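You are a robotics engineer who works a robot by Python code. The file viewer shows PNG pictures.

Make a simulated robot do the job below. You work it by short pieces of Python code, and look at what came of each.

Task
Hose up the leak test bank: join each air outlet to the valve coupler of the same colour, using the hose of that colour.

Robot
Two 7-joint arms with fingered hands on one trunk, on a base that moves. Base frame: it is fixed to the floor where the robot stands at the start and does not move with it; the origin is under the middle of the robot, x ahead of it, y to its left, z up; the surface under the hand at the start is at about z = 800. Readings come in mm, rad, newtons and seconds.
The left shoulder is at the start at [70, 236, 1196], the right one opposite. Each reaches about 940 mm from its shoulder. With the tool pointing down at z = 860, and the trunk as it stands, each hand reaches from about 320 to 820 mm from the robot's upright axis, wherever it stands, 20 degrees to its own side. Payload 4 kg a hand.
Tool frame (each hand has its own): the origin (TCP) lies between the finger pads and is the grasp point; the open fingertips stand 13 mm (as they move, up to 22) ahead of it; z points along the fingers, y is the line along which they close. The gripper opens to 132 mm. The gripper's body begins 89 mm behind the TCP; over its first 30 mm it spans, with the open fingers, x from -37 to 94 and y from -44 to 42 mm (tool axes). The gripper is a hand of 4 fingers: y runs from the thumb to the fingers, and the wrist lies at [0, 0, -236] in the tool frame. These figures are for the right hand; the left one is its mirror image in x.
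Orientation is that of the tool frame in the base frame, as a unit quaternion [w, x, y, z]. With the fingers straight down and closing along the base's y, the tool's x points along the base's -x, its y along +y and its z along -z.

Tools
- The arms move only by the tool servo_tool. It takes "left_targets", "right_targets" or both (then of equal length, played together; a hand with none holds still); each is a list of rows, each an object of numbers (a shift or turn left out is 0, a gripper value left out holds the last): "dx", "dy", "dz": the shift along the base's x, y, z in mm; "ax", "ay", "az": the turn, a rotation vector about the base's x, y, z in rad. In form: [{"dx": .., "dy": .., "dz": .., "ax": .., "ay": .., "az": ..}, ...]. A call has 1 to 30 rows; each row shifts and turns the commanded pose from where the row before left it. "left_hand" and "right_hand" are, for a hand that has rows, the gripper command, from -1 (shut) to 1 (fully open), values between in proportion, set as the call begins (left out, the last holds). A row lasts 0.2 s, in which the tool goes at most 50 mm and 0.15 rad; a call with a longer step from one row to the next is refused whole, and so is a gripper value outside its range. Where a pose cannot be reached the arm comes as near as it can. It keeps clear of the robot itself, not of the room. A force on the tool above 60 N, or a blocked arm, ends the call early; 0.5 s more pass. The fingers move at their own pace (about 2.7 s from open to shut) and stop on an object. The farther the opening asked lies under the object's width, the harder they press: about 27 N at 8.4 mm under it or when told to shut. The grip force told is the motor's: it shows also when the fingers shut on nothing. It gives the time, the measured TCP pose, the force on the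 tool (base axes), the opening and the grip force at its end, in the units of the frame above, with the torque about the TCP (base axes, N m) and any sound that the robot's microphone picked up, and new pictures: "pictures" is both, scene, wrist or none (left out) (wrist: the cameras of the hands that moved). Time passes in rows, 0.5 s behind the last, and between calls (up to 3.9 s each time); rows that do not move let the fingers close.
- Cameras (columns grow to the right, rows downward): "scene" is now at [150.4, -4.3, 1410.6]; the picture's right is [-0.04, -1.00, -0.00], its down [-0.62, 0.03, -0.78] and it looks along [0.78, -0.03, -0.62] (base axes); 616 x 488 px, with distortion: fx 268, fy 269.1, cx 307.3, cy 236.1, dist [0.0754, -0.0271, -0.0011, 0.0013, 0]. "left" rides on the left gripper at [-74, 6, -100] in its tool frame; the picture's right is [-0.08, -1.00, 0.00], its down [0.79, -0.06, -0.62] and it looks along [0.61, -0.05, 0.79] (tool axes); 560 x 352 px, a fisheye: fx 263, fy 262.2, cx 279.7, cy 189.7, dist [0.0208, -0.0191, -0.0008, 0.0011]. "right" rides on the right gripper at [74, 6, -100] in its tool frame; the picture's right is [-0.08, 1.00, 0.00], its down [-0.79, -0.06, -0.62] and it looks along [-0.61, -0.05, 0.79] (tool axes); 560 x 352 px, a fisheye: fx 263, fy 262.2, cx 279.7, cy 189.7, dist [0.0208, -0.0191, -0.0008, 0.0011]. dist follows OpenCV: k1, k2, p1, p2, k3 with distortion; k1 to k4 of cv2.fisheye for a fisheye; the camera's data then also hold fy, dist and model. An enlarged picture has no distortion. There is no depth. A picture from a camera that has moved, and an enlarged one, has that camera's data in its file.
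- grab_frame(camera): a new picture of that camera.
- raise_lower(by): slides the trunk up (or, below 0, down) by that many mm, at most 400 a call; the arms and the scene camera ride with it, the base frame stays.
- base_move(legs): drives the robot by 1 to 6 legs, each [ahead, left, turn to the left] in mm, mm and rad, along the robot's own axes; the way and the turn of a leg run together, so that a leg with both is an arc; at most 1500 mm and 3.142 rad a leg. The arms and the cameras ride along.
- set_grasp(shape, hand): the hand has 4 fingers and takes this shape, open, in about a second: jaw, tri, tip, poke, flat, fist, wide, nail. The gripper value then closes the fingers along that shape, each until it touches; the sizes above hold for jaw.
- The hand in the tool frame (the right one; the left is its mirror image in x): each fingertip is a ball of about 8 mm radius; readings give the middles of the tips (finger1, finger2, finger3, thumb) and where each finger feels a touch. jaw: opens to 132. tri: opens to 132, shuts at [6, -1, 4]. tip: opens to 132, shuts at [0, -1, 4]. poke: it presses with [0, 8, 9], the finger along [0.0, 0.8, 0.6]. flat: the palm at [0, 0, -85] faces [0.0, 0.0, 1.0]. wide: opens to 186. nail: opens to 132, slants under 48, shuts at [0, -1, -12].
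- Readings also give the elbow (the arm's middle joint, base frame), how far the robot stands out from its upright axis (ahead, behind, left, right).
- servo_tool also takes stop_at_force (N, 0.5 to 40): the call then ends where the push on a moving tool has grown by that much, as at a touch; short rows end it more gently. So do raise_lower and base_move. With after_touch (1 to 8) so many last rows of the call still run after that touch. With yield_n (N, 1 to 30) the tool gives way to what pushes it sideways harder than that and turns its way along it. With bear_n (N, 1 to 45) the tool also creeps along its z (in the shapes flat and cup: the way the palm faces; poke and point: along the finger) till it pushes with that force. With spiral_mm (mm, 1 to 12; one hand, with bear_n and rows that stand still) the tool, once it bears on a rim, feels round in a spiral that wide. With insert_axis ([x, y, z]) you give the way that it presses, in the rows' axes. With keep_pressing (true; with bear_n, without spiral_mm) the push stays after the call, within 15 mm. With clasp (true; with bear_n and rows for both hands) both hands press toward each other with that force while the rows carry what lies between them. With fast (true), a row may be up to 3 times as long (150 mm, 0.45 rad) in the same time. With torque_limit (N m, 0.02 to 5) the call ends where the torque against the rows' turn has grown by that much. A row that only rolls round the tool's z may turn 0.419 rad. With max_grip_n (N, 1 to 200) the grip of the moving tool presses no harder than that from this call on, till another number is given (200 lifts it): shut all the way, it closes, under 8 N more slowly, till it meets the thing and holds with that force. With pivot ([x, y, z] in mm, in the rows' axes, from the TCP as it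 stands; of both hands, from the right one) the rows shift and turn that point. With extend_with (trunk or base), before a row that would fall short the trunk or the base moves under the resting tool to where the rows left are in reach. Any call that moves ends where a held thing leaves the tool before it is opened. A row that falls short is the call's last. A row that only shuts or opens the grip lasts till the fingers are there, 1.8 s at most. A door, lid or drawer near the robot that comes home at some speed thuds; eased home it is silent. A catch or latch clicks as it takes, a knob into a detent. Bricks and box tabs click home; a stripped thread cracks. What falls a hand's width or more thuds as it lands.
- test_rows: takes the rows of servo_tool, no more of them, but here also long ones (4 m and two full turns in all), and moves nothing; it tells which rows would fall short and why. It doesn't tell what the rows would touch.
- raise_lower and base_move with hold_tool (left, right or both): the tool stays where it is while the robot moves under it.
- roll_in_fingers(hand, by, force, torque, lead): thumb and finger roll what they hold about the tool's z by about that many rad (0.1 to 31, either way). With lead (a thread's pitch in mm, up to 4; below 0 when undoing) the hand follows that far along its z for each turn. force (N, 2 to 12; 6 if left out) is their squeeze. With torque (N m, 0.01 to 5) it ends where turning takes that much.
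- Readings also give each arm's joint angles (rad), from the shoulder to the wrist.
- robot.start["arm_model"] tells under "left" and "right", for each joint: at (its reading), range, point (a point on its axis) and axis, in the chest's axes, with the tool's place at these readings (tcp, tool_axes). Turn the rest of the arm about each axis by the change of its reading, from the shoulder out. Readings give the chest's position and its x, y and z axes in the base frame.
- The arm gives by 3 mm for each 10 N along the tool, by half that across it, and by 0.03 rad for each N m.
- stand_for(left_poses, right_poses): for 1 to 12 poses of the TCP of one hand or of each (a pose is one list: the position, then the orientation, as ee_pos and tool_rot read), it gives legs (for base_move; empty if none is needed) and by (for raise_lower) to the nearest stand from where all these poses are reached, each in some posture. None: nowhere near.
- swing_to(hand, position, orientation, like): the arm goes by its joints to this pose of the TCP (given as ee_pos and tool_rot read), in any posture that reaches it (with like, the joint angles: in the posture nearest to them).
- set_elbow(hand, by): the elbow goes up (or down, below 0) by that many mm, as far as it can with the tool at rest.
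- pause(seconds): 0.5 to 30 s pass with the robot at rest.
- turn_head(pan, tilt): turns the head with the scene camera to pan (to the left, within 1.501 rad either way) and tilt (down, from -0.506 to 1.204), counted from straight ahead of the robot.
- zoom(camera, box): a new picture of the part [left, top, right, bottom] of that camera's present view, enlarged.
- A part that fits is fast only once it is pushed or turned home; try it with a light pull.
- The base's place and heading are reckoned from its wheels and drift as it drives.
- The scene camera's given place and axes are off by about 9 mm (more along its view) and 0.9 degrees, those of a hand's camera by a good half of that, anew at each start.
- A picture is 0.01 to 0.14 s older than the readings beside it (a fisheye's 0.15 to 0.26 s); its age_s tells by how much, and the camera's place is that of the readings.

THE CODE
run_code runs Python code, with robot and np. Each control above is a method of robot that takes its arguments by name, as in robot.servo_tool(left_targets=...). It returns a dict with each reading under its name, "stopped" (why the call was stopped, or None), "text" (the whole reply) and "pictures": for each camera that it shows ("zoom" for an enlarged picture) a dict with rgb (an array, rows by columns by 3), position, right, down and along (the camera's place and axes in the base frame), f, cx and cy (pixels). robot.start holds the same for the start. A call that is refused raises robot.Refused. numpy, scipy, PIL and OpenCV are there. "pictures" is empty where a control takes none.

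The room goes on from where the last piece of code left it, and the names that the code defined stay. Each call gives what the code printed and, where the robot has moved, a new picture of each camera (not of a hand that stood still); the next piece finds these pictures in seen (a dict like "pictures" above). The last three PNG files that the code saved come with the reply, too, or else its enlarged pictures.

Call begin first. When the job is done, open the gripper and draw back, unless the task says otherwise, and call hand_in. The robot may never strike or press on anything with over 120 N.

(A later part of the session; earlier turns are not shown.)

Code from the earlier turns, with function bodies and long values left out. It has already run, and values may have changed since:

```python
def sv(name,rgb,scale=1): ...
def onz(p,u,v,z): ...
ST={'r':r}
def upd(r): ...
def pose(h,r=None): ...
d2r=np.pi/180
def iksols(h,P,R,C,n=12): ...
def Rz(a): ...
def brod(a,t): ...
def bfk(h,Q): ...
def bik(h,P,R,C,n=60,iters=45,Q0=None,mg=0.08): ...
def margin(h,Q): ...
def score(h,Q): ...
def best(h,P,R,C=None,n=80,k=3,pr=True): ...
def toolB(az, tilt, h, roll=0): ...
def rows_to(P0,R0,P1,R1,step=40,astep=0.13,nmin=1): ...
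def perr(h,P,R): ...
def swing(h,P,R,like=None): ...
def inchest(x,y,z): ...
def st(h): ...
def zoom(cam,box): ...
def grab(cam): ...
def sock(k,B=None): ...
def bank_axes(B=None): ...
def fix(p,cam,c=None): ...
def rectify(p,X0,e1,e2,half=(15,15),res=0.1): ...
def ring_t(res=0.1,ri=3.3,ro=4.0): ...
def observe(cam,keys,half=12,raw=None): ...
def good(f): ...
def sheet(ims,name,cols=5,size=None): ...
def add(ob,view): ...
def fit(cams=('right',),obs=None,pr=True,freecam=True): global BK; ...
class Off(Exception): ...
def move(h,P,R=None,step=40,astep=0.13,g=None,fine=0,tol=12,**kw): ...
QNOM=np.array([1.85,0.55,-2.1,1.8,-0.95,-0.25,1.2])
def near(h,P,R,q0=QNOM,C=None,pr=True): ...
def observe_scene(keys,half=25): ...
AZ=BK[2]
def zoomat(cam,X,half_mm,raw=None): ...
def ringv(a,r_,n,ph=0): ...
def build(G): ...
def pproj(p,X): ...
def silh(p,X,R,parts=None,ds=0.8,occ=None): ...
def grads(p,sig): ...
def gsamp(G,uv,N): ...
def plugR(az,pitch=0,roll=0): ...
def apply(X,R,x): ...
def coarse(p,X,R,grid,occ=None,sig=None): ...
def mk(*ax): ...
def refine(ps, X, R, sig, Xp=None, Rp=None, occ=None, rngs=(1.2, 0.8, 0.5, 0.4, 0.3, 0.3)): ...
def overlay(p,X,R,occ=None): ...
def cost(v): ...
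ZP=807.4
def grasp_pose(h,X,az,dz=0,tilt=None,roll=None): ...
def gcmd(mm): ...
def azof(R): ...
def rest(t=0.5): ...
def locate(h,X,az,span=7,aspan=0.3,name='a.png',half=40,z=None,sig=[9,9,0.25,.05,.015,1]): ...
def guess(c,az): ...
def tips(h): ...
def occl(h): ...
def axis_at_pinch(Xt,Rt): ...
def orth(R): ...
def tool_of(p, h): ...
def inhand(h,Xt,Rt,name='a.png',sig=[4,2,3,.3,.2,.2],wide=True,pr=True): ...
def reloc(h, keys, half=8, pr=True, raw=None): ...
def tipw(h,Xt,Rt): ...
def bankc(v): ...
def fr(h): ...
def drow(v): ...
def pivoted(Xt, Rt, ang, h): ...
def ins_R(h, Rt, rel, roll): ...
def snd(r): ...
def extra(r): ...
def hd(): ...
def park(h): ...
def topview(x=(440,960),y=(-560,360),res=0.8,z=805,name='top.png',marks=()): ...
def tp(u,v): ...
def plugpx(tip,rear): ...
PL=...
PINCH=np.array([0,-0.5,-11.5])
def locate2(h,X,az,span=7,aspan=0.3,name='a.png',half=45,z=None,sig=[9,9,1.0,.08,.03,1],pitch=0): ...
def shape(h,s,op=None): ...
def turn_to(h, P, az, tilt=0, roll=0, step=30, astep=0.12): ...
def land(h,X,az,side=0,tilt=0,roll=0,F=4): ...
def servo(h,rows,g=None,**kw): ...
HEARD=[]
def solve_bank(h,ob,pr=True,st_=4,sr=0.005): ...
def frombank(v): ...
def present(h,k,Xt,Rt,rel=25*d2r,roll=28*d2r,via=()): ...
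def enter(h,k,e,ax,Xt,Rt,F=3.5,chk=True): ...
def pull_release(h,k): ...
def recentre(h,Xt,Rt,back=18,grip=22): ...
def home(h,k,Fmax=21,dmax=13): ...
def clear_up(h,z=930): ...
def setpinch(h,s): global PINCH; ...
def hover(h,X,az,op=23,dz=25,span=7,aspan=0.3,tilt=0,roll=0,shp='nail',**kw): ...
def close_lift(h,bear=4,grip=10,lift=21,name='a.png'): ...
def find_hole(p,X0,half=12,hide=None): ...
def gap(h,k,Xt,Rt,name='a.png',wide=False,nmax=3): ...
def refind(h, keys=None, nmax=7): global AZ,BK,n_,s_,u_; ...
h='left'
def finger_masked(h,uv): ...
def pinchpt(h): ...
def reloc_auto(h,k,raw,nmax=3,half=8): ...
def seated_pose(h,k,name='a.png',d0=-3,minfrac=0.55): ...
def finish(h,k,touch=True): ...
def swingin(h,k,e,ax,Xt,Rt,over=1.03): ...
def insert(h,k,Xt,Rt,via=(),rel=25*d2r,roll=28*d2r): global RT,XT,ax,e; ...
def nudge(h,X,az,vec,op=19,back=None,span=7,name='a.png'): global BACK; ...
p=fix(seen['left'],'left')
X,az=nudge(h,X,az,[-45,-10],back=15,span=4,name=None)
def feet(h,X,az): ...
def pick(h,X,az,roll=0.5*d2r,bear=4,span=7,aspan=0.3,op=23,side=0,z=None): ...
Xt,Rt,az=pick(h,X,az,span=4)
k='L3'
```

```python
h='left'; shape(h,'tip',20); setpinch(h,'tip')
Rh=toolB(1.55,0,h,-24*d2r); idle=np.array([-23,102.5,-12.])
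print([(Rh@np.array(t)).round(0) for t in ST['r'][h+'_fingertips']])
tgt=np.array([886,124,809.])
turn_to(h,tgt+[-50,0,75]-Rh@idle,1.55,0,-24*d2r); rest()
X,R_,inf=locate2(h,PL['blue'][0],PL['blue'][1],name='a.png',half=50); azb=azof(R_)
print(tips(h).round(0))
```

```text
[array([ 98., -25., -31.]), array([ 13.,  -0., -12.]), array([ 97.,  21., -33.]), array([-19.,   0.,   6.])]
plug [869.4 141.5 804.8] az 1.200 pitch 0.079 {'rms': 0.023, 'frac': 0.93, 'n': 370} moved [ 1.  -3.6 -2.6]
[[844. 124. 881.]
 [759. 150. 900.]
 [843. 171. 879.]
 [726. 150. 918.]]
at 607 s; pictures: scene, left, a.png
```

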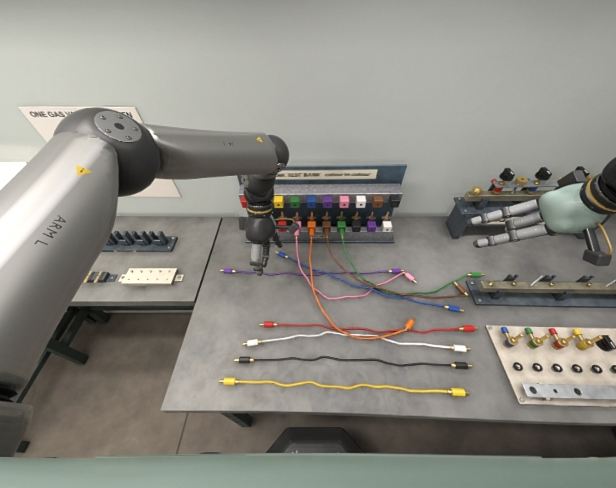

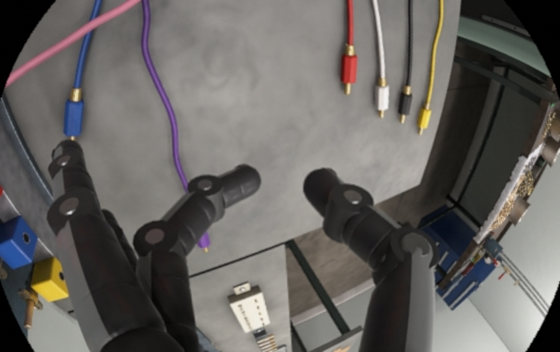

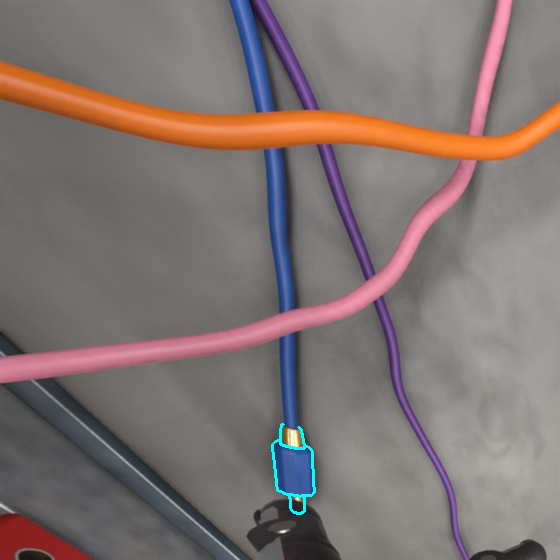

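```python
tgt=np.array([885,121,809.])
def tipto(h,i,X,**kw): return move(h,pose(h)[0]+np.array(X)-tips(h)[i],**kw)
r=tipto(h,0,tgt+[0,0,32],step=10,stop_at_force=5); print(r['stopped'],tips(h).round(0))
if not r['stopped']:
    r=servo(h,[dict(dz=-2.5)]*16,stop_at_force=3); print(tips(h).round(1),fr(h))
    r=servo(h,[dict(dz=1)]+[dict(dx=-10,dy=0.6)]*10+[{}]); print(tips(h).round(1),fr(h))
    r=servo(h,[dict(dx=8),dict(dz=25),dict(dz=25)])
p=fix(grab(h),h); sv('a.png',p['rgb'],1.5)
```

```text
None [[876. 120. 848.]
 [790. 145. 866.]
 [874. 166. 846.]
 [758. 145. 884.]]
[[875.1 120.5 833.5]
 [789.3 145.5 851.7]
 [873.4 166.6 831.7]
 [756.9 145.7 869.1]] [-0.1 -0.8  0.1]
[[775.4 127.9 833.9]
 [689.7 153.  852.3]
 [773.8 174.  832.1]
 [657.3 153.3 869.9]] [-0.8 -0.2  0.9]
at 617 s; pictures: scene, left, a.png
```

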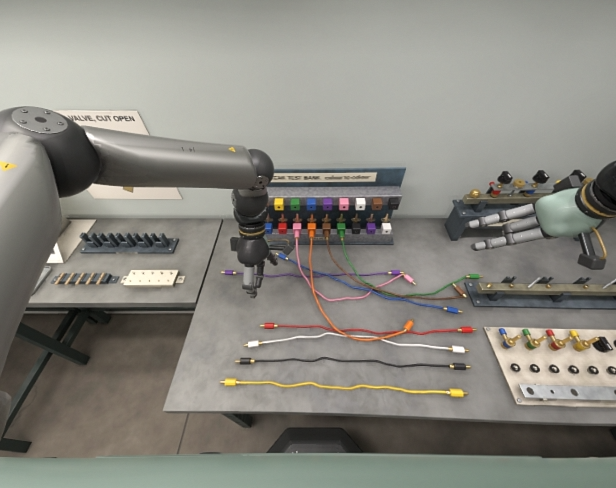

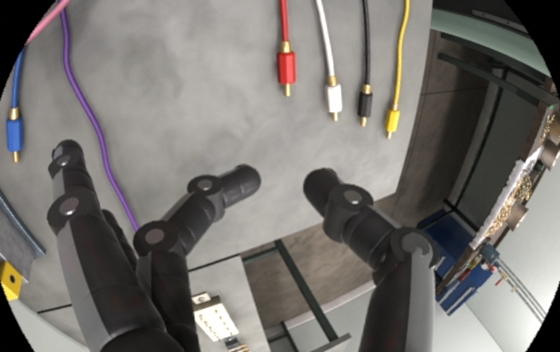

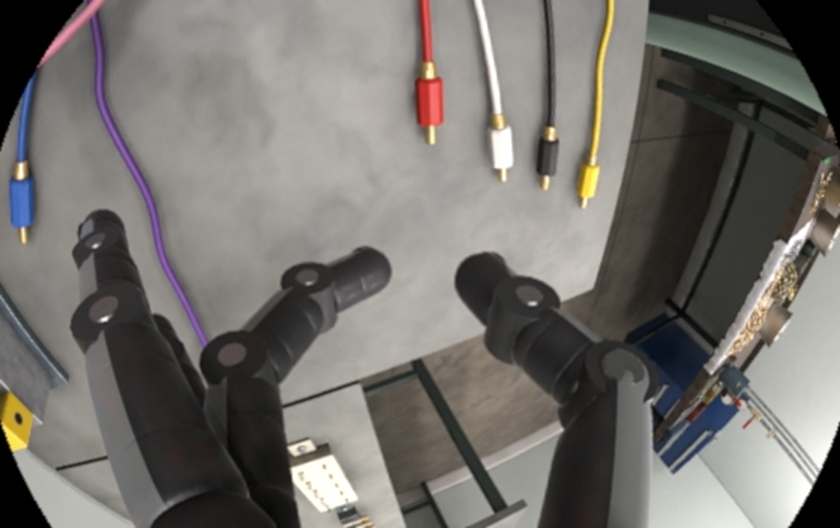

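```python
r=tipto(h,0,tgt+[-10,0,60],step=20); st(h); print(extra(r))
print(robot.test_rows(left_targets=[drow((tgt-tips(h)[0])/6)]*6)['text'])
r=tipto(h,0,tgt+[0,0,32],step=10,stop_at_force=5); print(extra(r),tips(h).round(0)); st(h)
```

```text
left [776.9, 144.7, 898.3] F [0.0, 0.0, 0.5] T [-0.03, -0.01, -0.01] open 20.5 grip 0.0 q [1.599, -0.096, -2.496, 0.744, -1.269, 0.948, 2.19] el [615.8, 186.9, 1300.0]
[]
left hand would fall short: row 2, 3, 4, 5, 6 (row 2: joint 3 at its end (1 is at the shoulder); short by 4.0 mm and 0.0 rad; another posture of the arm reaches the last pose; with extend_with the robot looks for a place from which the rows are in reach)
left fingertips at the last pose, as now bent (base frame): [[886.0, 120.0, 808.0], [802.0, 145.0, 827.0], [883.0, 166.0, 808.0], [768.0, 146.0, 843.0]]
left [779.7, 143.4, 885.5] F [0.3, -0.4, 0.5] T [0.01, -0.02, -0.01] open 20.5 grip 0.1 q [1.52, -0.148, -2.512, 0.574, -1.363, 0.967, 2.066] el [614.3, 168.9, 1271.8]
['left hand out of reach, approached as far as the arm can: row 2 (row 2: joint 3 at its end (1 is at the shoulder); short by 6.0 mm and 0.0 rad)', "left joints allow a turn about the tool's z of: [5.236, -1.047]"]
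Traceback (most recent call last):
  File "code85", line 4, in <module>
    r=tipto(h,0,tgt+[0,0,32],step=10,stop_at_force=5); print(extra(r),tips(h).round(0)); st(h)
  File "code84", line 3, in tipto
    def tipto(h,i,X,**kw): return move(h,pose(h)[0]+np.array(X)-tips(h)[i],**kw)
                                  ~~~~^^^^^^^^^^^^^^^^^^^^^^^^^^^^^^^^^^^^^^^^^^
  File "code20", line 13, in move
    st(h); print([l for l in r['text'].split('\n') if ':' not in l[:32]]); raise Off('off by %.1f mm %.3f rad'%e)
                                                                           ^^^^^^^^^^^^^^^^^^^^^^^^^^^^^^^^^^^^^^
Off: off by 15.7 mm 0.000 rad
at 620 s; pictures: scene, left
```

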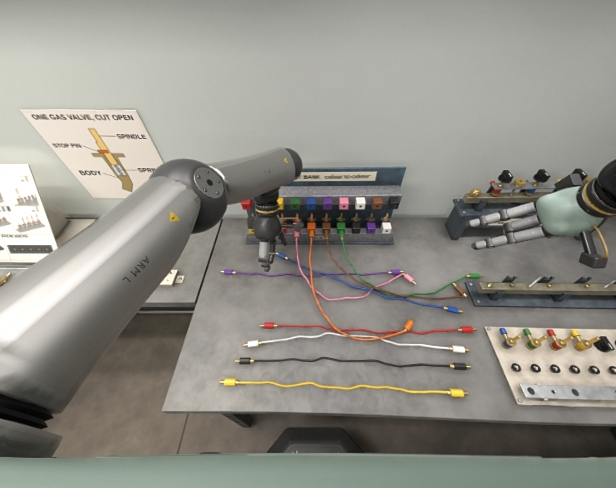

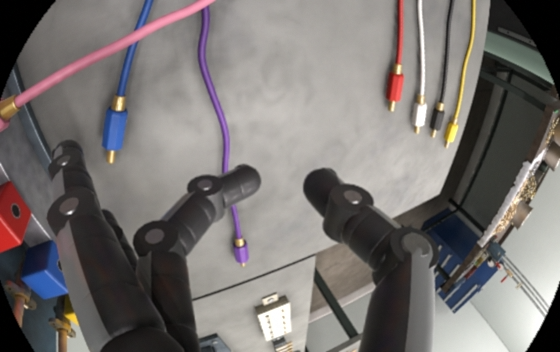

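```python
def servo(h,rows,g=None,**kw):
    a={h+'_targets':rows}
    if g is not None: a[h+'_hand']=float(g)
    r=upd(robot.servo_tool(**a,**kw))
    if r['stopped'] and 'as was asked' not in r['stopped']: print('STOPPED:',r['stopped'])
    x=[l for l in extra(r) if l.startswith('heard')]
    if x: print(x); HEARD.append((r['time_s'],x))
    x=[l for l in r['text'].split('\n') if 'out of reach' in l]
    if x: raise Off(x[0][:200])
    return r
Rh=toolB(1.55,0,h,-13*d2r)
r=move(h,[735,146,885],Rh); shape(h,'nail',20); setpinch(h,'nail')
r=upd(robot.raise_lower(by=-50,hold_tool='both')); print(r['stopped'],r['chest position'])
t=robot.test_rows(left_targets=[drow((tgt-tips(h)[0])/6)]*6)['text']; print(t)
if 'every row' in t:
    r=tipto(h,0,tgt+[0,0,32],step=10,stop_at_force=5); print(r['stopped'],tips(h).round(0))
    if not r['stopped']:
        r=servo(h,[dict(dz=-2.5)]*16,stop_at_force=3); print(tips(h).round(1),fr(h))
        if tips(h)[0][2]<813:
            r=servo(h,[dict(dz=1)]+[dict(dx=-10,dy=0.6)]*10+[{}]); print(tips(h).round(1),fr(h))
            r=servo(h,[dict(dx=8),dict(dz=25),dict(dz=25)])
```

```text
None [234.3, -53.2, 1271.0]
every row is in reach
left fingertips at the last pose, as now bent (base frame): [[886.0, 121.0, 809.0], [808.0, 146.0, 829.0], [887.0, 167.0, 809.0], [771.0, 147.0, 838.0]]
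None [[883. 118. 840.]
 [805. 143. 860.]
 [884. 164. 840.]
 [769. 145. 870.]]
[[891.  119.1 807.6]
 [808.2 144.8 823.7]
 [894.2 165.3 806.5]
 [772.2 146.2 833.5]] [ 0.7 -0.2  1. ]
[[788.5 126.4 807.4]
 [705.2 151.3 825.2]
 [787.9 172.3 807.6]
 [669.2 152.7 835. ]] [0.2 0.9 1.6]
at 640 s; pictures: scene, left
```

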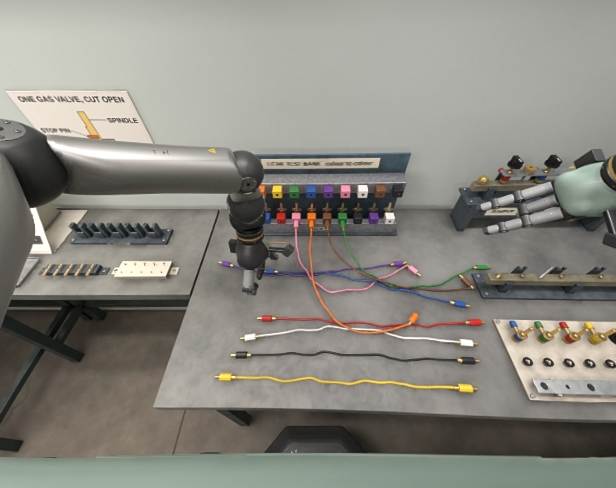

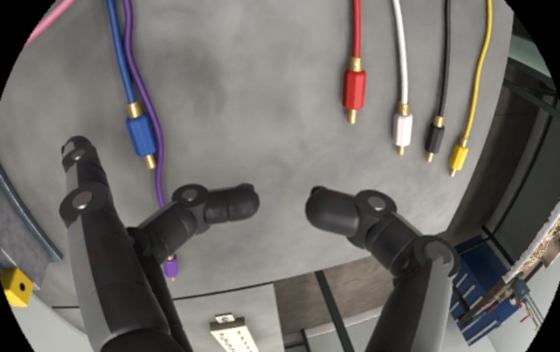

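```python
p=fix(seen['left'],'left'); a=onz(p,151,168,807); b=onz(p,133,103,807); print(a,b,onz(p,171,268,807))
d=(a-b)/np.linalg.norm(a-b); X=(a+b)/2+d*10.9; az=np.arctan2(d[1],d[0]); print(X,az)
X,az=nudge(h,X,az,[27,4],back=14,op=20)
print(feet(h,X,az))
```

```text
[769.924 168.42  807.   ] [771.91  120.928 807.   ] [782.606 283.33  807.   ]
[770.462 155.564 807.   ] 1.6125817772014694
plug [770.4 156.9 808.5] az 1.641 pitch 0.041 {'rms': 0.068, 'frac': 0.98, 'n': 223} moved [-0.   1.3  1.1]
landed: tips z [825.4 808.2 826.9 812.3] None
slid, F [-0.8  0.3  1.8]
plug [800.3 157.3 806.9] az 1.525 pitch 0.039 {'rms': 0.066, 'frac': 0.98, 'n': 229} moved [ 2.9 -3.6 -0.5]
[array([902., 112.]), array([905., 158.])]
at 658 s; pictures: scene, left, a.png
```

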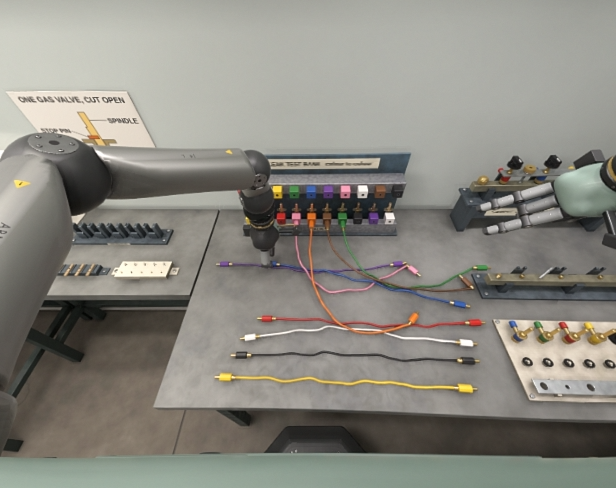

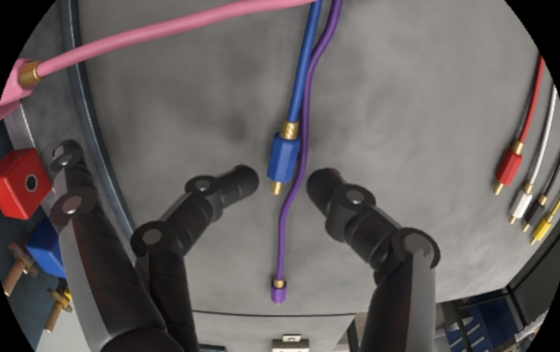

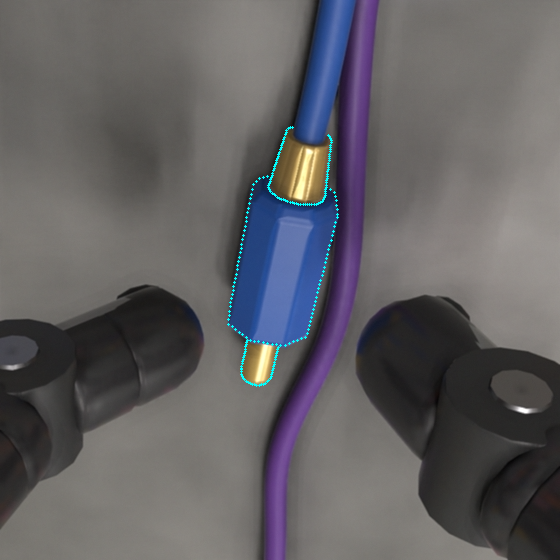

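```python
p=fix(seen['left'],'left'); Hp=onz(p,284,222,803); print(Hp,onz(p,281,255,803))
def push_hose(h,Hp,az,vec,op=12):
    shape(h,'tip',op); setpinch(h,'tip'); Rv=toolB(az,0,h); T=np.r_[Hp[:2],809.5]
    if np.linalg.norm((pose(h)[0]-T)[:2])>60: turn_to(h,T+[0,0,80]-Rv@PINCH,az)
    move(h,T+[0,0,22]-Rv@PINCH,Rv,step=20); move(h,T+[0,0,10]-Rv@PINCH,Rv,step=8)
    servo(h,[dict(dz=-1.5)]*12,stop_at_force=4); print('down',tips(h)[:,2].round(1))
    v=np.array([vec[0],vec[1],0.]); nn=int(np.linalg.norm(v)/9)+1; servo(h,[drow(v/nn)]*nn+[{}]); servo(h,[dict(dz=11)]*2+[{}])
push_hose(h,np.array([Hp[0],195.]),1.55,[-48,0])
X,az,inf=hover(h,X,az,name='a.png'); print(feet(h,X,az))
```

```text
[790.043 196.589 803.   ] [786.644 234.189 803.   ]
down [823.4 810.4 826.2 812.3]
plug [800.6 157.3 806.1] az 1.526 pitch 0.042 {'rms': 0.053, 'frac': 0.98, 'n': 222} moved [ 0.3 -0.  -1.3]
[array([903., 112.]), array([905., 158.])]
at 676 s; pictures: scene, left, a.png
```

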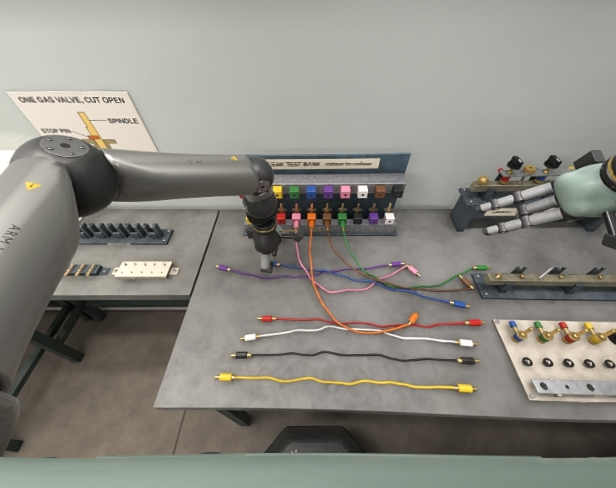

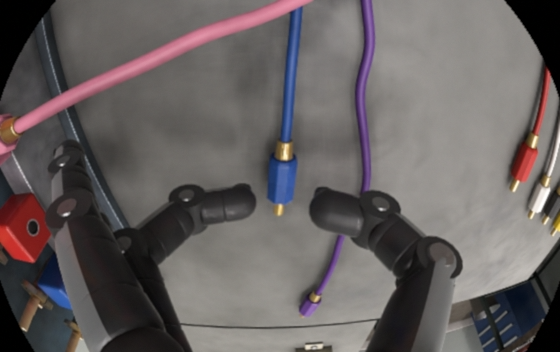

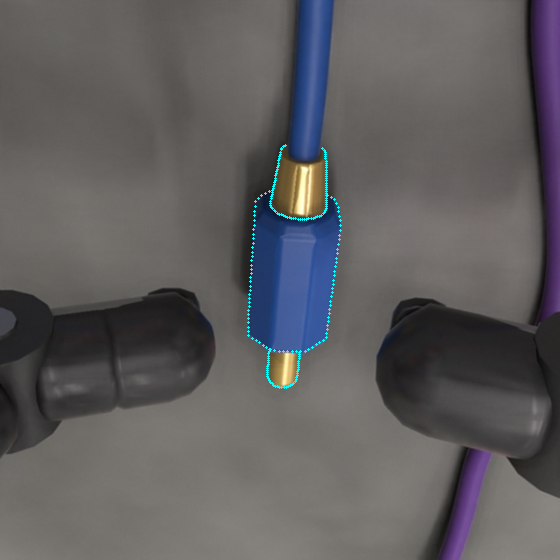

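```python
def place(h,Xt,Rt,X,az,via_z=850):
    Rp_=plugR(az); R=toolB(az,0,h); P=np.r_[X[:2],ZP+1]-R@Xt
    P0=pose(h)[0]; move(h,np.r_[P0[:2],max(P0[2],P[2]+via_z-ZP)],step=15)
    turn_to(h,P+[0,0,via_z-ZP],az,step=18); move(h,P+[0,0,16],R,step=12)
    servo(h,[{}]*2,g=-1,max_grip_n=5)
    servo(h,[dict(dz=-2)]*10,stop_at_force=4); z=tips(h)[1][2]
    servo(h,[{}]*3,g=gcmd(23)); servo(h,[dict(dz=12)]*3); print('laid down, finger z',round(z,1))
land(h,X,az,side=-1.5,roll=1*d2r); Xt,Rt,inf=close_lift(h,name=None)
place(h,Xt,Rt,np.array([668,220]),1.9)
PL['blue']=(np.array([668,220,ZP]),1.9)
X,az=plugpx((203,366),(258,362)); ST['top']=((480,960),(-480,330),0.9); X,az=plugpx((203,366),(258,362))
X,az,inf=hover(h,X,az); print(feet(h,X,az))
```

```text
landed: tips z [810.4 807.6 810.1 807.9] [None, None, None, [-0.5, -20.2, -2.3]]
closed 10.4 5.1 tips z [807.2 808.8 807.3 810. ]
lifted 8.8 10.3
in hand tip [ 30.1  -2.5 -10.5] axis [ 0.998  0.007 -0.068] pinch [-16.7  -0.7   3. ] {'rms': 0.072, 'frac': 0.94, 'n': 181} | world az 1.518 pitch 0.066
laid down, finger z 822.9
plug [629.7 134.  805.2] az 1.674 pitch 0.030 {'rms': 0.055, 'frac': 0.98, 'n': 217} moved [-1.9  0.6 -2.2]
[array([737., 104.]), array([733., 150.])]
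at 696 s; pictures: scene, left, a.png
```

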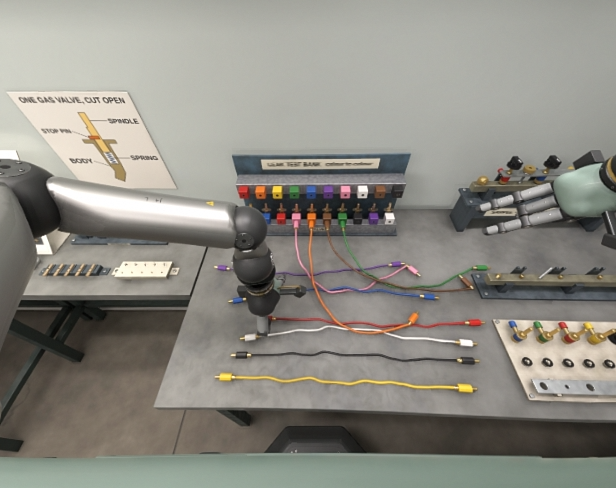

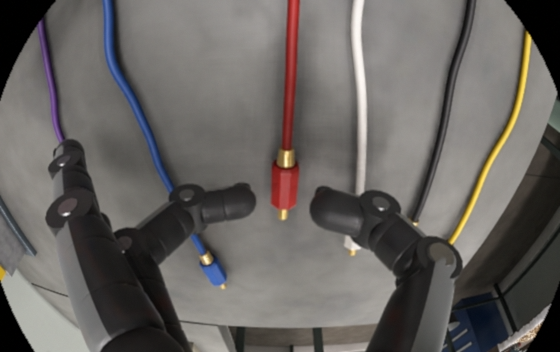

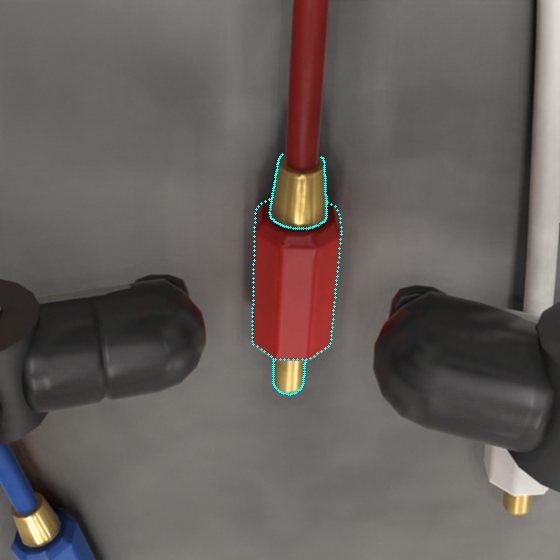

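```python
land(h,X,az,roll=1*d2r); Xt,Rt,inf=close_lift(h,name=None)
k='L2'
insert(h,k,Xt,Rt,via=[([660,135,865],1.5),([750,160,885],0.9),([810,150,890],0.4)])
```

```text
landed: tips z [811.9 808.4 813.3 810.3] None
closed 10.3 5.4 tips z [806.  809.8 806.3 809.4]
lifted 9.1 10.9
in hand tip [ 30.3  -2.7 -10.6] axis [ 0.998  0.004 -0.069] pinch [-16.9  -0.8   3. ] {'rms': 0.076, 'frac': 0.96, 'n': 180} | world az 1.673 pitch 0.068
in hand tip [ 29.6  -2.7 -11.9] axis [ 0.995  0.001 -0.098] pinch [-16.2  -0.6   2.5] {'rms': 0.097, 'frac': 0.87, 'n': 181} | world az 0.382 pitch 0.454
F [-0.6  1.1 -0.5]
tip-hole [-5.3 -0.  -2. ] axis [0.86 0.24 0.45] pinch [-16.6  -0.8   3. ] fit 0.91 holes L2 L1 U4 [-1.7 -0.5 -1. ]
tip-hole [-4.5  1.1  0.5] axis [0.86 0.24 0.45] pinch [-16.7  -0.9   3.2] fit 0.89 holes L2 L1 U4 [-0.9 -0.3 -0.5]
advanced [ 7.9 -0.4 -0.7] F [-0.6  0.3  0.9] stopped
tip-hole [ 1.8 -0.4  1. ] axis [0.86 0.26 0.44] pinch [-16.5  -1.    3.1] fit 0.92 holes L1 [-0.4  0.5 -0.9]
Traceback (most recent call last):
  File "code90", line 4, in <module>
    insert(h,k,Xt,Rt,via=[([660,135,865],1.5),([750,160,885],0.9),([810,150,890],0.4)])
    ~~~~~~^^^^^^^^^^^^^^^^^^^^^^^^^^^^^^^^^^^^^^^^^^^^^^^^^^^^^^^^^^^^^^^^^^^^^^^^^^^^^
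  File "code78", line 31, in insert
    if e[0]<2.4: raise Off('pin not in the mouth')
                 ^^^^^^^^^^^^^^^^^^^^^^^^^^^^^^^^^
Off: pin not in the mouth
at 721 s; pictures: scene, left, a.png
```

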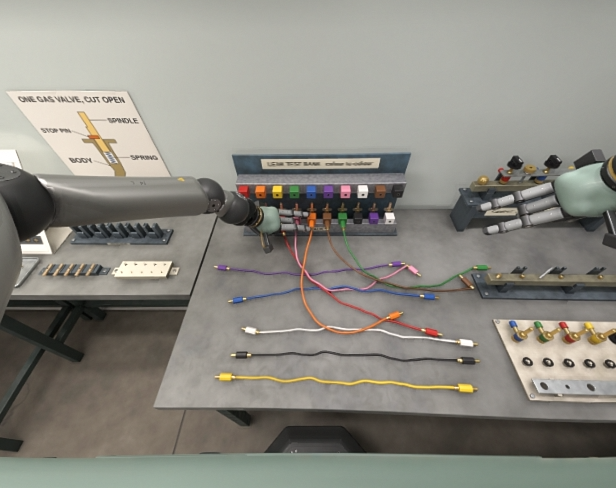

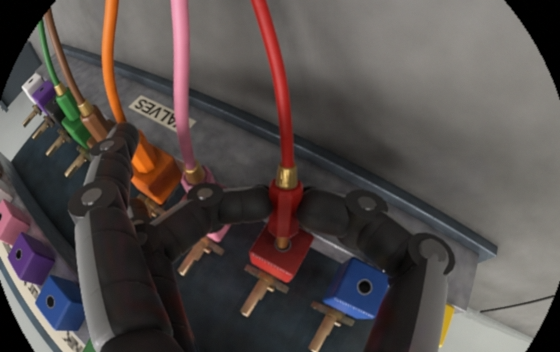

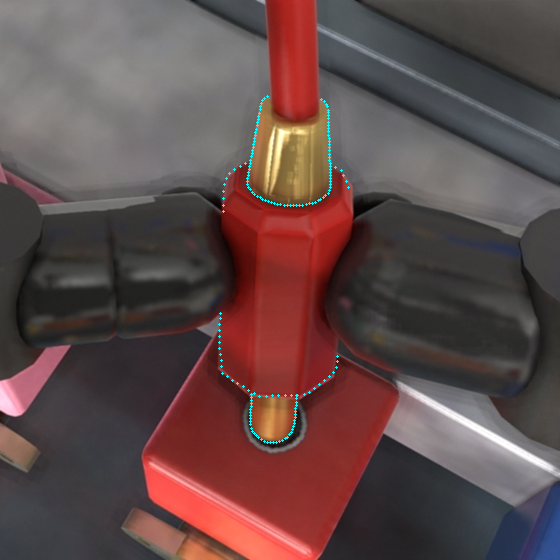

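```python
P0=pose(h)[0].copy()
r=servo(h,[drow(frombank([0.7,0.1,0]))]*6,stop_at_force=4); print(bankc(pose(h)[0]-P0).round(1),fr(h),r['stopped'] is not None,r.get(h+'_touch'))
e,ax,XT,RT,inf=gap(h,k,XT,RT)
```

```text
[ 0.3  0.4 -0.3] [-1.2 -0.2 -1.1] True [None, [-0.4, 6.7, -11.0], None, [0.0, -8.4, -13.2]]
tip-hole [ 1.8 -0.3  0.7] axis [0.86 0.26 0.44] pinch [-16.1  -0.9   3. ] fit 0.89 holes L1 [-0.4  0.6 -0.9]
at 723 s; pictures: scene, a.png
```

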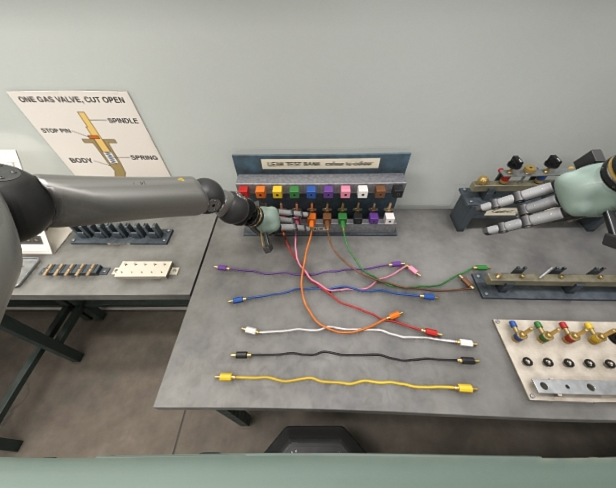

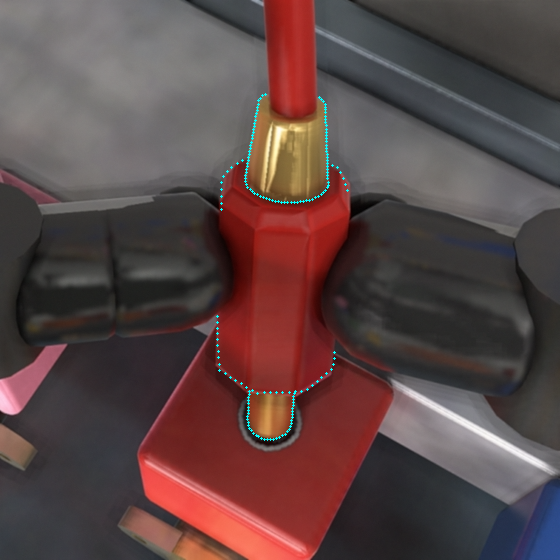

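```python
r=servo(h,[drow(frombank([0.7,0,0]))])
swingin(h,k,np.array([2.8,0.0,0.3]),ax,XT,RT)
finish(h,k)
```

```text
swung [ 1.7  5.4 10.6] [-4.  -1.6 -2.6] [-3.4 -1.8 -2.2] 7.7
shoulder-face [-7.4  0.9  0.4] axis [ 1.   -0.01 -0.06] fit 0.95 pinch [-13.1   1.3   1.9]
['heard: snap']
push 0.2:3(0,1) 0.9:4(-0,1) 0.4:5(-1,2) 0.9:7(0,0) 2.6:8(0,2) 3.4:11(1,1) 3.9:12(1,0) 3.5:12(0,0) 6.3:10(1,1) 6.0:9(-1,-1) open 6.7 SNAP
pull -0.2:-0.8 -0.2:-0.5 2.6:3.4
at 748 s; pictures: scene, left, b.png, a.png
```

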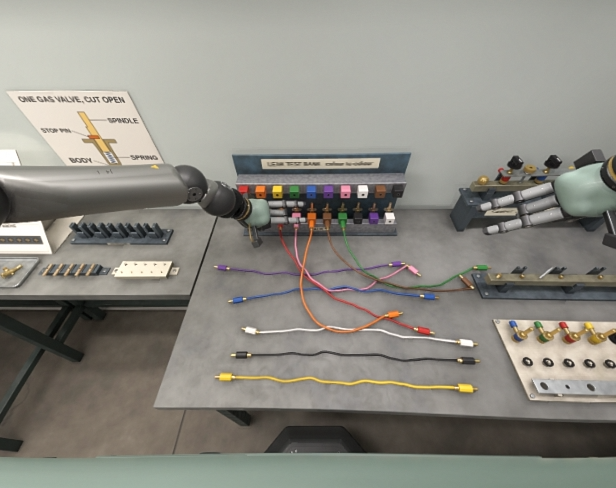

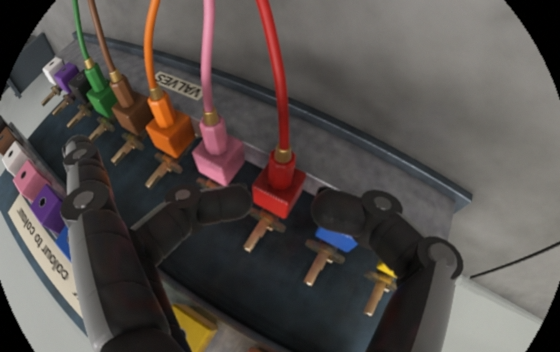

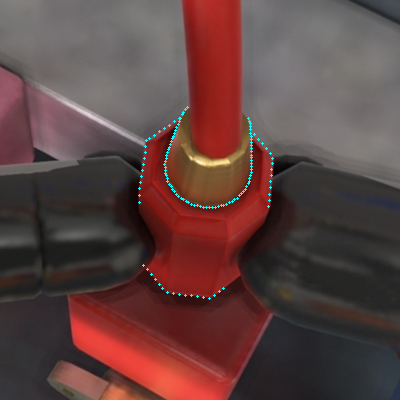

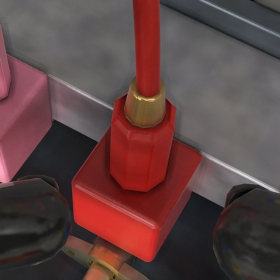

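```python
def home(h,k,Fmax=21,dmax=14):
    P0,R0=pose(h); P0=P0.copy(); n,s,u=bank_axes(); n0=len(HEARD); log=[]; snapped=None
    for i in range(3):
        F=fr(h)
        if np.hypot(F[1],F[2])<1.5: break
        servo(h,[drow(frombank([0,F[1],F[2]])*0.3)]+[{}]*3)
    for i in range(22):
        F=fr(h); lat=frombank([0,F[1],F[2]])*(0.25 if np.hypot(F[1],F[2])>1 else 0)
        r=servo(h,[drow(n*1.4+lat)]+[{}]*3); F=fr(h); d=bankc(pose(h)[0]-P0); log.append('%.1f:%.0f'%(d[0],-F[0]))
        if any('snap' in x[1][0] or 'click' in x[1][0] for x in HEARD[n0:]) and snapped is None: snapped=i; log[-1]+='*'
        if r['stopped'] or r[h+'_opening']<2.5: print(log); raise Off('lost grip')
        if snapped is not None and (i>snapped+3 or (i>snapped and F[0]<-13.5)): break
        if F[0]<-Fmax or d[0]>dmax: break
    print('push',' '.join(log),'open',r[h+'_opening'],'SNAP' if snapped is not None else 'no snap'); return snapped is not None
def insert(h,k,Xt,Rt,via=(),rel=25*d2r,roll=28*d2r):
    global e,ax,XT,RT
    e,ax,XT,RT,inf=present(h,k,Xt,Rt,rel=rel,roll=roll,via=via)
    if np.hypot(e[1],e[2])>6 or inf['frac']<0.6: raise Off('large offset')
    e,ax,XT,RT,inf=enter(h,k,e,ax,XT,RT)
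    if e[0]<1.7 or np.hypot(e[1],e[2])>1.8: raise Off('pin not in the mouth')
    swingin(h,k,np.array([e[0],0.5*e[1],0.5*e[2]]),ax,XT,RT)
    return finish(h,k)
clear_up(h)
X,az=PL['blue']; BACK=18.5
X,az,inf=hover(h,X,az,span=12,aspan=0.5); print(feet(h,X,az))
```

```text
plug [669.1 222.6 806.8] az 1.864 pitch 0.036 {'rms': 0.052, 'frac': 0.99, 'n': 220} moved [ 1.1  2.6 -0.6]
[array([781., 213.]), array([767., 257.])]
at 756 s; pictures: scene, left, a.png
```

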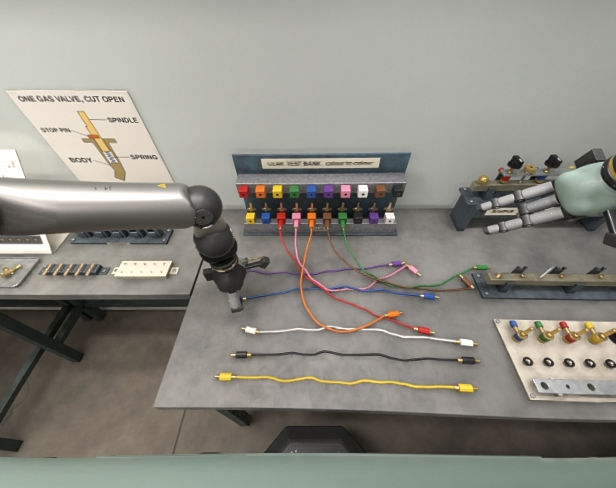

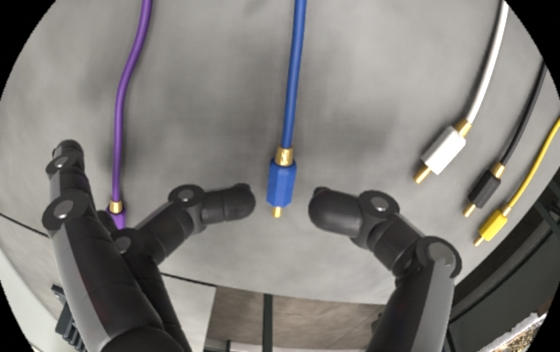

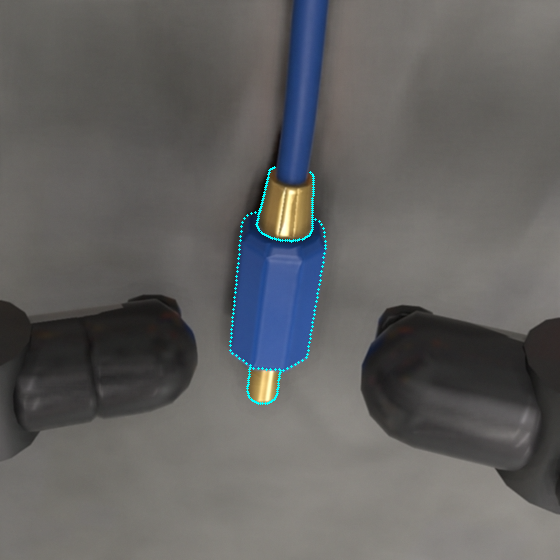

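```python
p=fix(seen['left'],'left'); print('purple ferrule',onz(p,116,206,807).round(0),'white tip',onz(p,419,181,807).round(0))
X,az=nudge(h,X,az,[-36,-6],back=20,span=4,name=None); print(feet(h,X,az))
Xt,Rt,az=pick(h,X,az,span=4,roll=1*d2r)
```

```text
purple ferrule [767. 270. 807.] white tip [596. 176. 807.]
plug [668.4 223.8 805.8] az 1.865 pitch 0.043 {'rms': 0.056, 'frac': 0.98, 'n': 226} moved [-0.7  1.2 -1.6]
landed: tips z [826.3 810.4 826.5 810.9] [None, None, None, [-1.5, -22.1, 14.8]]
STOPPED: stopped in row 2 (left hand): the held thing left the tool; the commanded pose is now the measured one
slid, F [-0.5 -0.1  0.9]
plug [632.5 208.3 808.2] az 2.119 pitch 0.042 {'rms': 0.057, 'frac': 0.97, 'n': 228} moved [ 0.1 -9.6  0.8]
[array([743., 227.]), array([719., 266.])]
Traceback (most recent call last):
  File "code80", line 8, in pick
    X,az,inf=hover(h,X,az,roll=roll,span=span,aspan=aspan,op=op,z=z,name=None)
             ~~~~~^^^^^^^^^^^^^^^^^^^^^^^^^^^^^^^^^^^^^^^^^^^^^^^^^^^^^^^^^^^^
  File "code62", line 16, in hover
    move(h,P,R,step=20); rest()
    ~~~~^^^^^^^^^^^^^^^
  File "code20", line 7, in move
    r=servo(h,rows[i:i+30],g,**kw)
  File "code86", line 10, in servo
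    if x: raise Off(x[0][:200])
          ^^^^^^^^^^^^^^^^^^^^^
Off: left hand out of reach, approached as far as the arm can: row 2 (row 2: joint 5, 7 at its end (1 is at the shoulder); short by 13.0 mm and 0.087 rad)
at 779 s; pictures: scene, left, 1289_zoom.png, 1298_zoom.png
```

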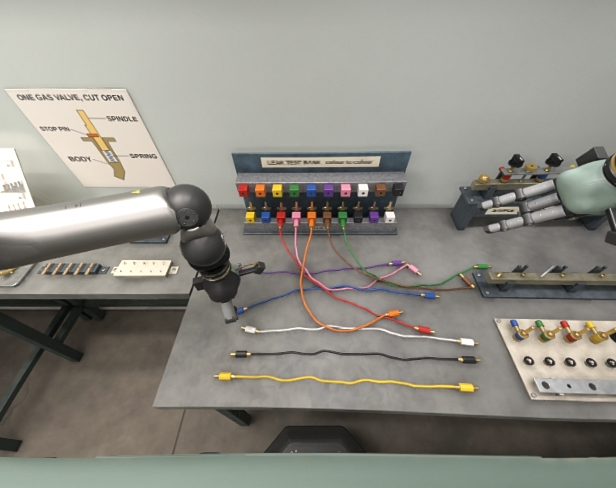

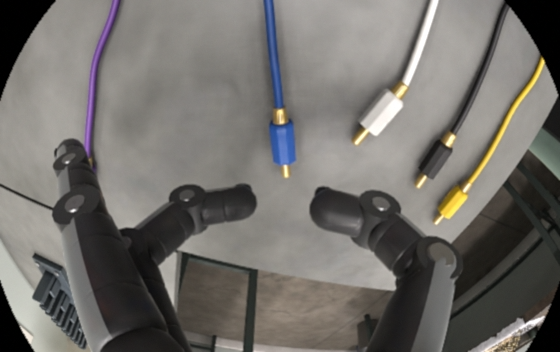

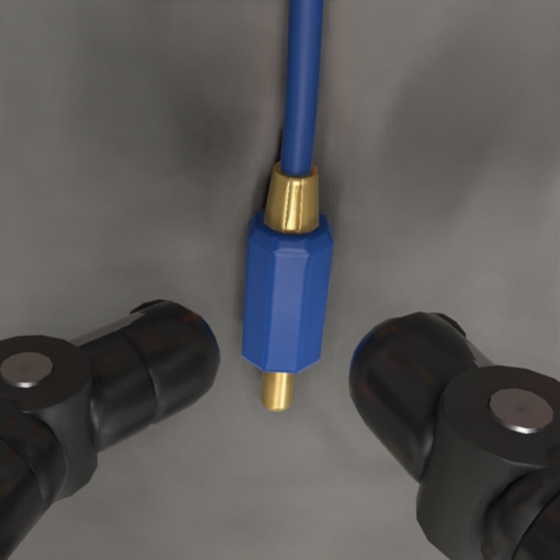

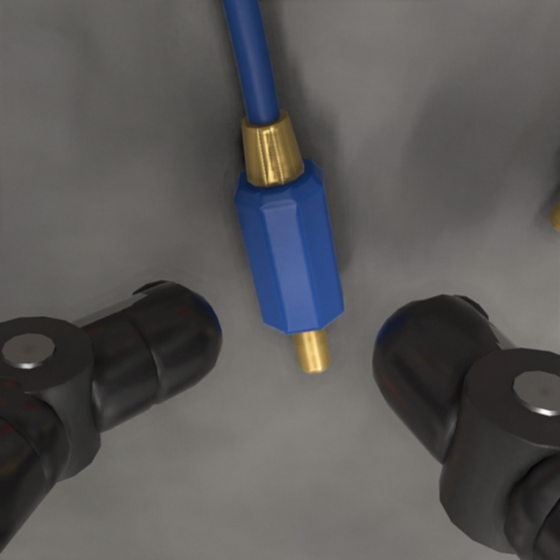

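```python
r=move(h,pose(h)[0]+[15,0,30],toolB(1.8,0,h))
r=upd(robot.raise_lower(by=75,hold_tool='both')); print(r['stopped'],r['chest position']); st(h)
X,az=nudge(h,X,1.95,[17,7],back=9,span=5,op=22,name=None); print(feet(h,X,az))
Xt,Rt,az=pick(h,X,az,span=4,roll=1.5*d2r,bear=5)
```

```text
None [232.1, -51.7, 1340.7]
left [653.8, 200.8, 879.2] F [0.2, -0.1, 0.3] T [0.04, 0.01, -0.01] open 23.8 grip 0.1 q [1.367, 0.721, -1.778, 1.868, -1.281, -0.244, 2.798] el [512.3, 432.9, 1276.6]
plug [631.5 208.3 806.3] az 2.116 pitch 0.042 {'rms': 0.055, 'frac': 0.97, 'n': 224} moved [-1.1  0.  -1.1]
landed: tips z [826.5 809.  823.3 811.2] None
slid, F [0.8 0.2 0.4]
plug [650.6 216.4 807. ] az 2.028 pitch 0.039 {'rms': 0.056, 'frac': 0.97, 'n': 230} moved [ 2.2  1.1 -0.4]
[array([762., 225.]), array([742., 266.])]
plug [651.6 215.9 806. ] az 2.025 pitch 0.039 {'rms': 0.053, 'frac': 0.97, 'n': 222} moved [ 0.9 -0.5 -1.4]
landed: tips z [810.  809.3 810.6 810. ] [None, None, None, [-0.1, -22.7, -3.1]]
closed 10.3 5.5 tips z [806.3 808.8 806.9 809.1]
lifted 9.2 10.2
in hand tip [ 33.4  -2.3 -10.5] axis [ 0.998  0.016 -0.058] pinch [-20.   -0.8   2.9] {'rms': 0.065, 'frac': 0.96, 'n': 168} | world az 2.012 pitch 0.062
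at 814 s; pictures: scene, left, b.png
```

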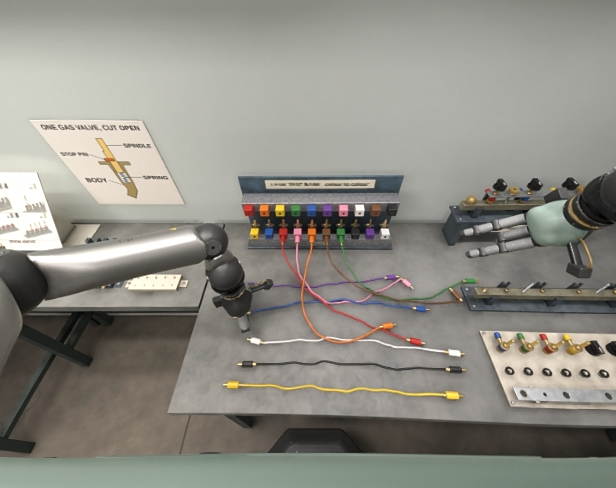

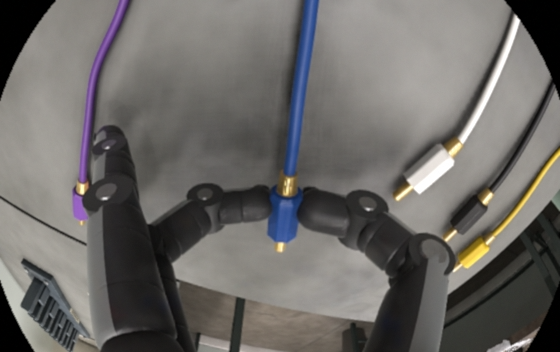

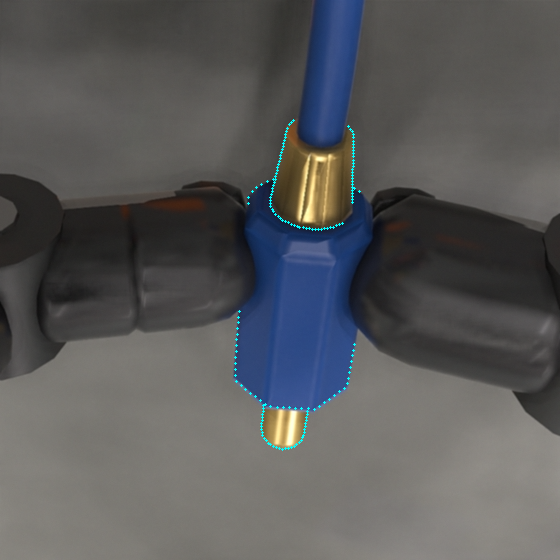

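```python
k='L1'
insert(h,k,Xt,Rt,via=[([680,200,865],1.7),([760,200,885],0.9),([810,190,890],0.4)])
```

```text
in hand tip [ 33.3  -2.5 -12.5] axis [ 0.989  0.014 -0.145] pinch [-19.7  -1.1   3.8] {'rms': 0.094, 'frac': 0.87, 'n': 177} | world az 0.404 pitch 0.487
F [ 1.   0.5 -0.8]
tip-hole [-4.8  1.4  0.6] axis [0.83 0.27 0.49] pinch [-19.9  -1.4   3.9] fit 0.9 holes L1 L0 U3 [-1.8 -0.8 -1.7]
advanced [ 9.9 -1.2 -1.3] F [-0.6 -0.6 -0.2] stopped
tip-hole [3.  0.6 2.4] axis [0.81 0.29 0.5 ] pinch [-19.9  -1.2   3.7] fit 0.84 holes L0 [ 0.1 -1.1 -0.7]
Traceback (most recent call last):
  File "code96", line 3, in <module>
    insert(h,k,Xt,Rt,via=[([680,200,865],1.7),([760,200,885],0.9),([810,190,890],0.4)])
    ~~~~~~^^^^^^^^^^^^^^^^^^^^^^^^^^^^^^^^^^^^^^^^^^^^^^^^^^^^^^^^^^^^^^^^^^^^^^^^^^^^^
  File "code93", line 21, in insert
    if e[0]<1.7 or np.hypot(e[1],e[2])>1.8: raise Off('pin not in the mouth')
                                            ^^^^^^^^^^^^^^^^^^^^^^^^^^^^^^^^^
Off: pin not in the mouth
at 828 s; pictures: scene, left, a.png
```

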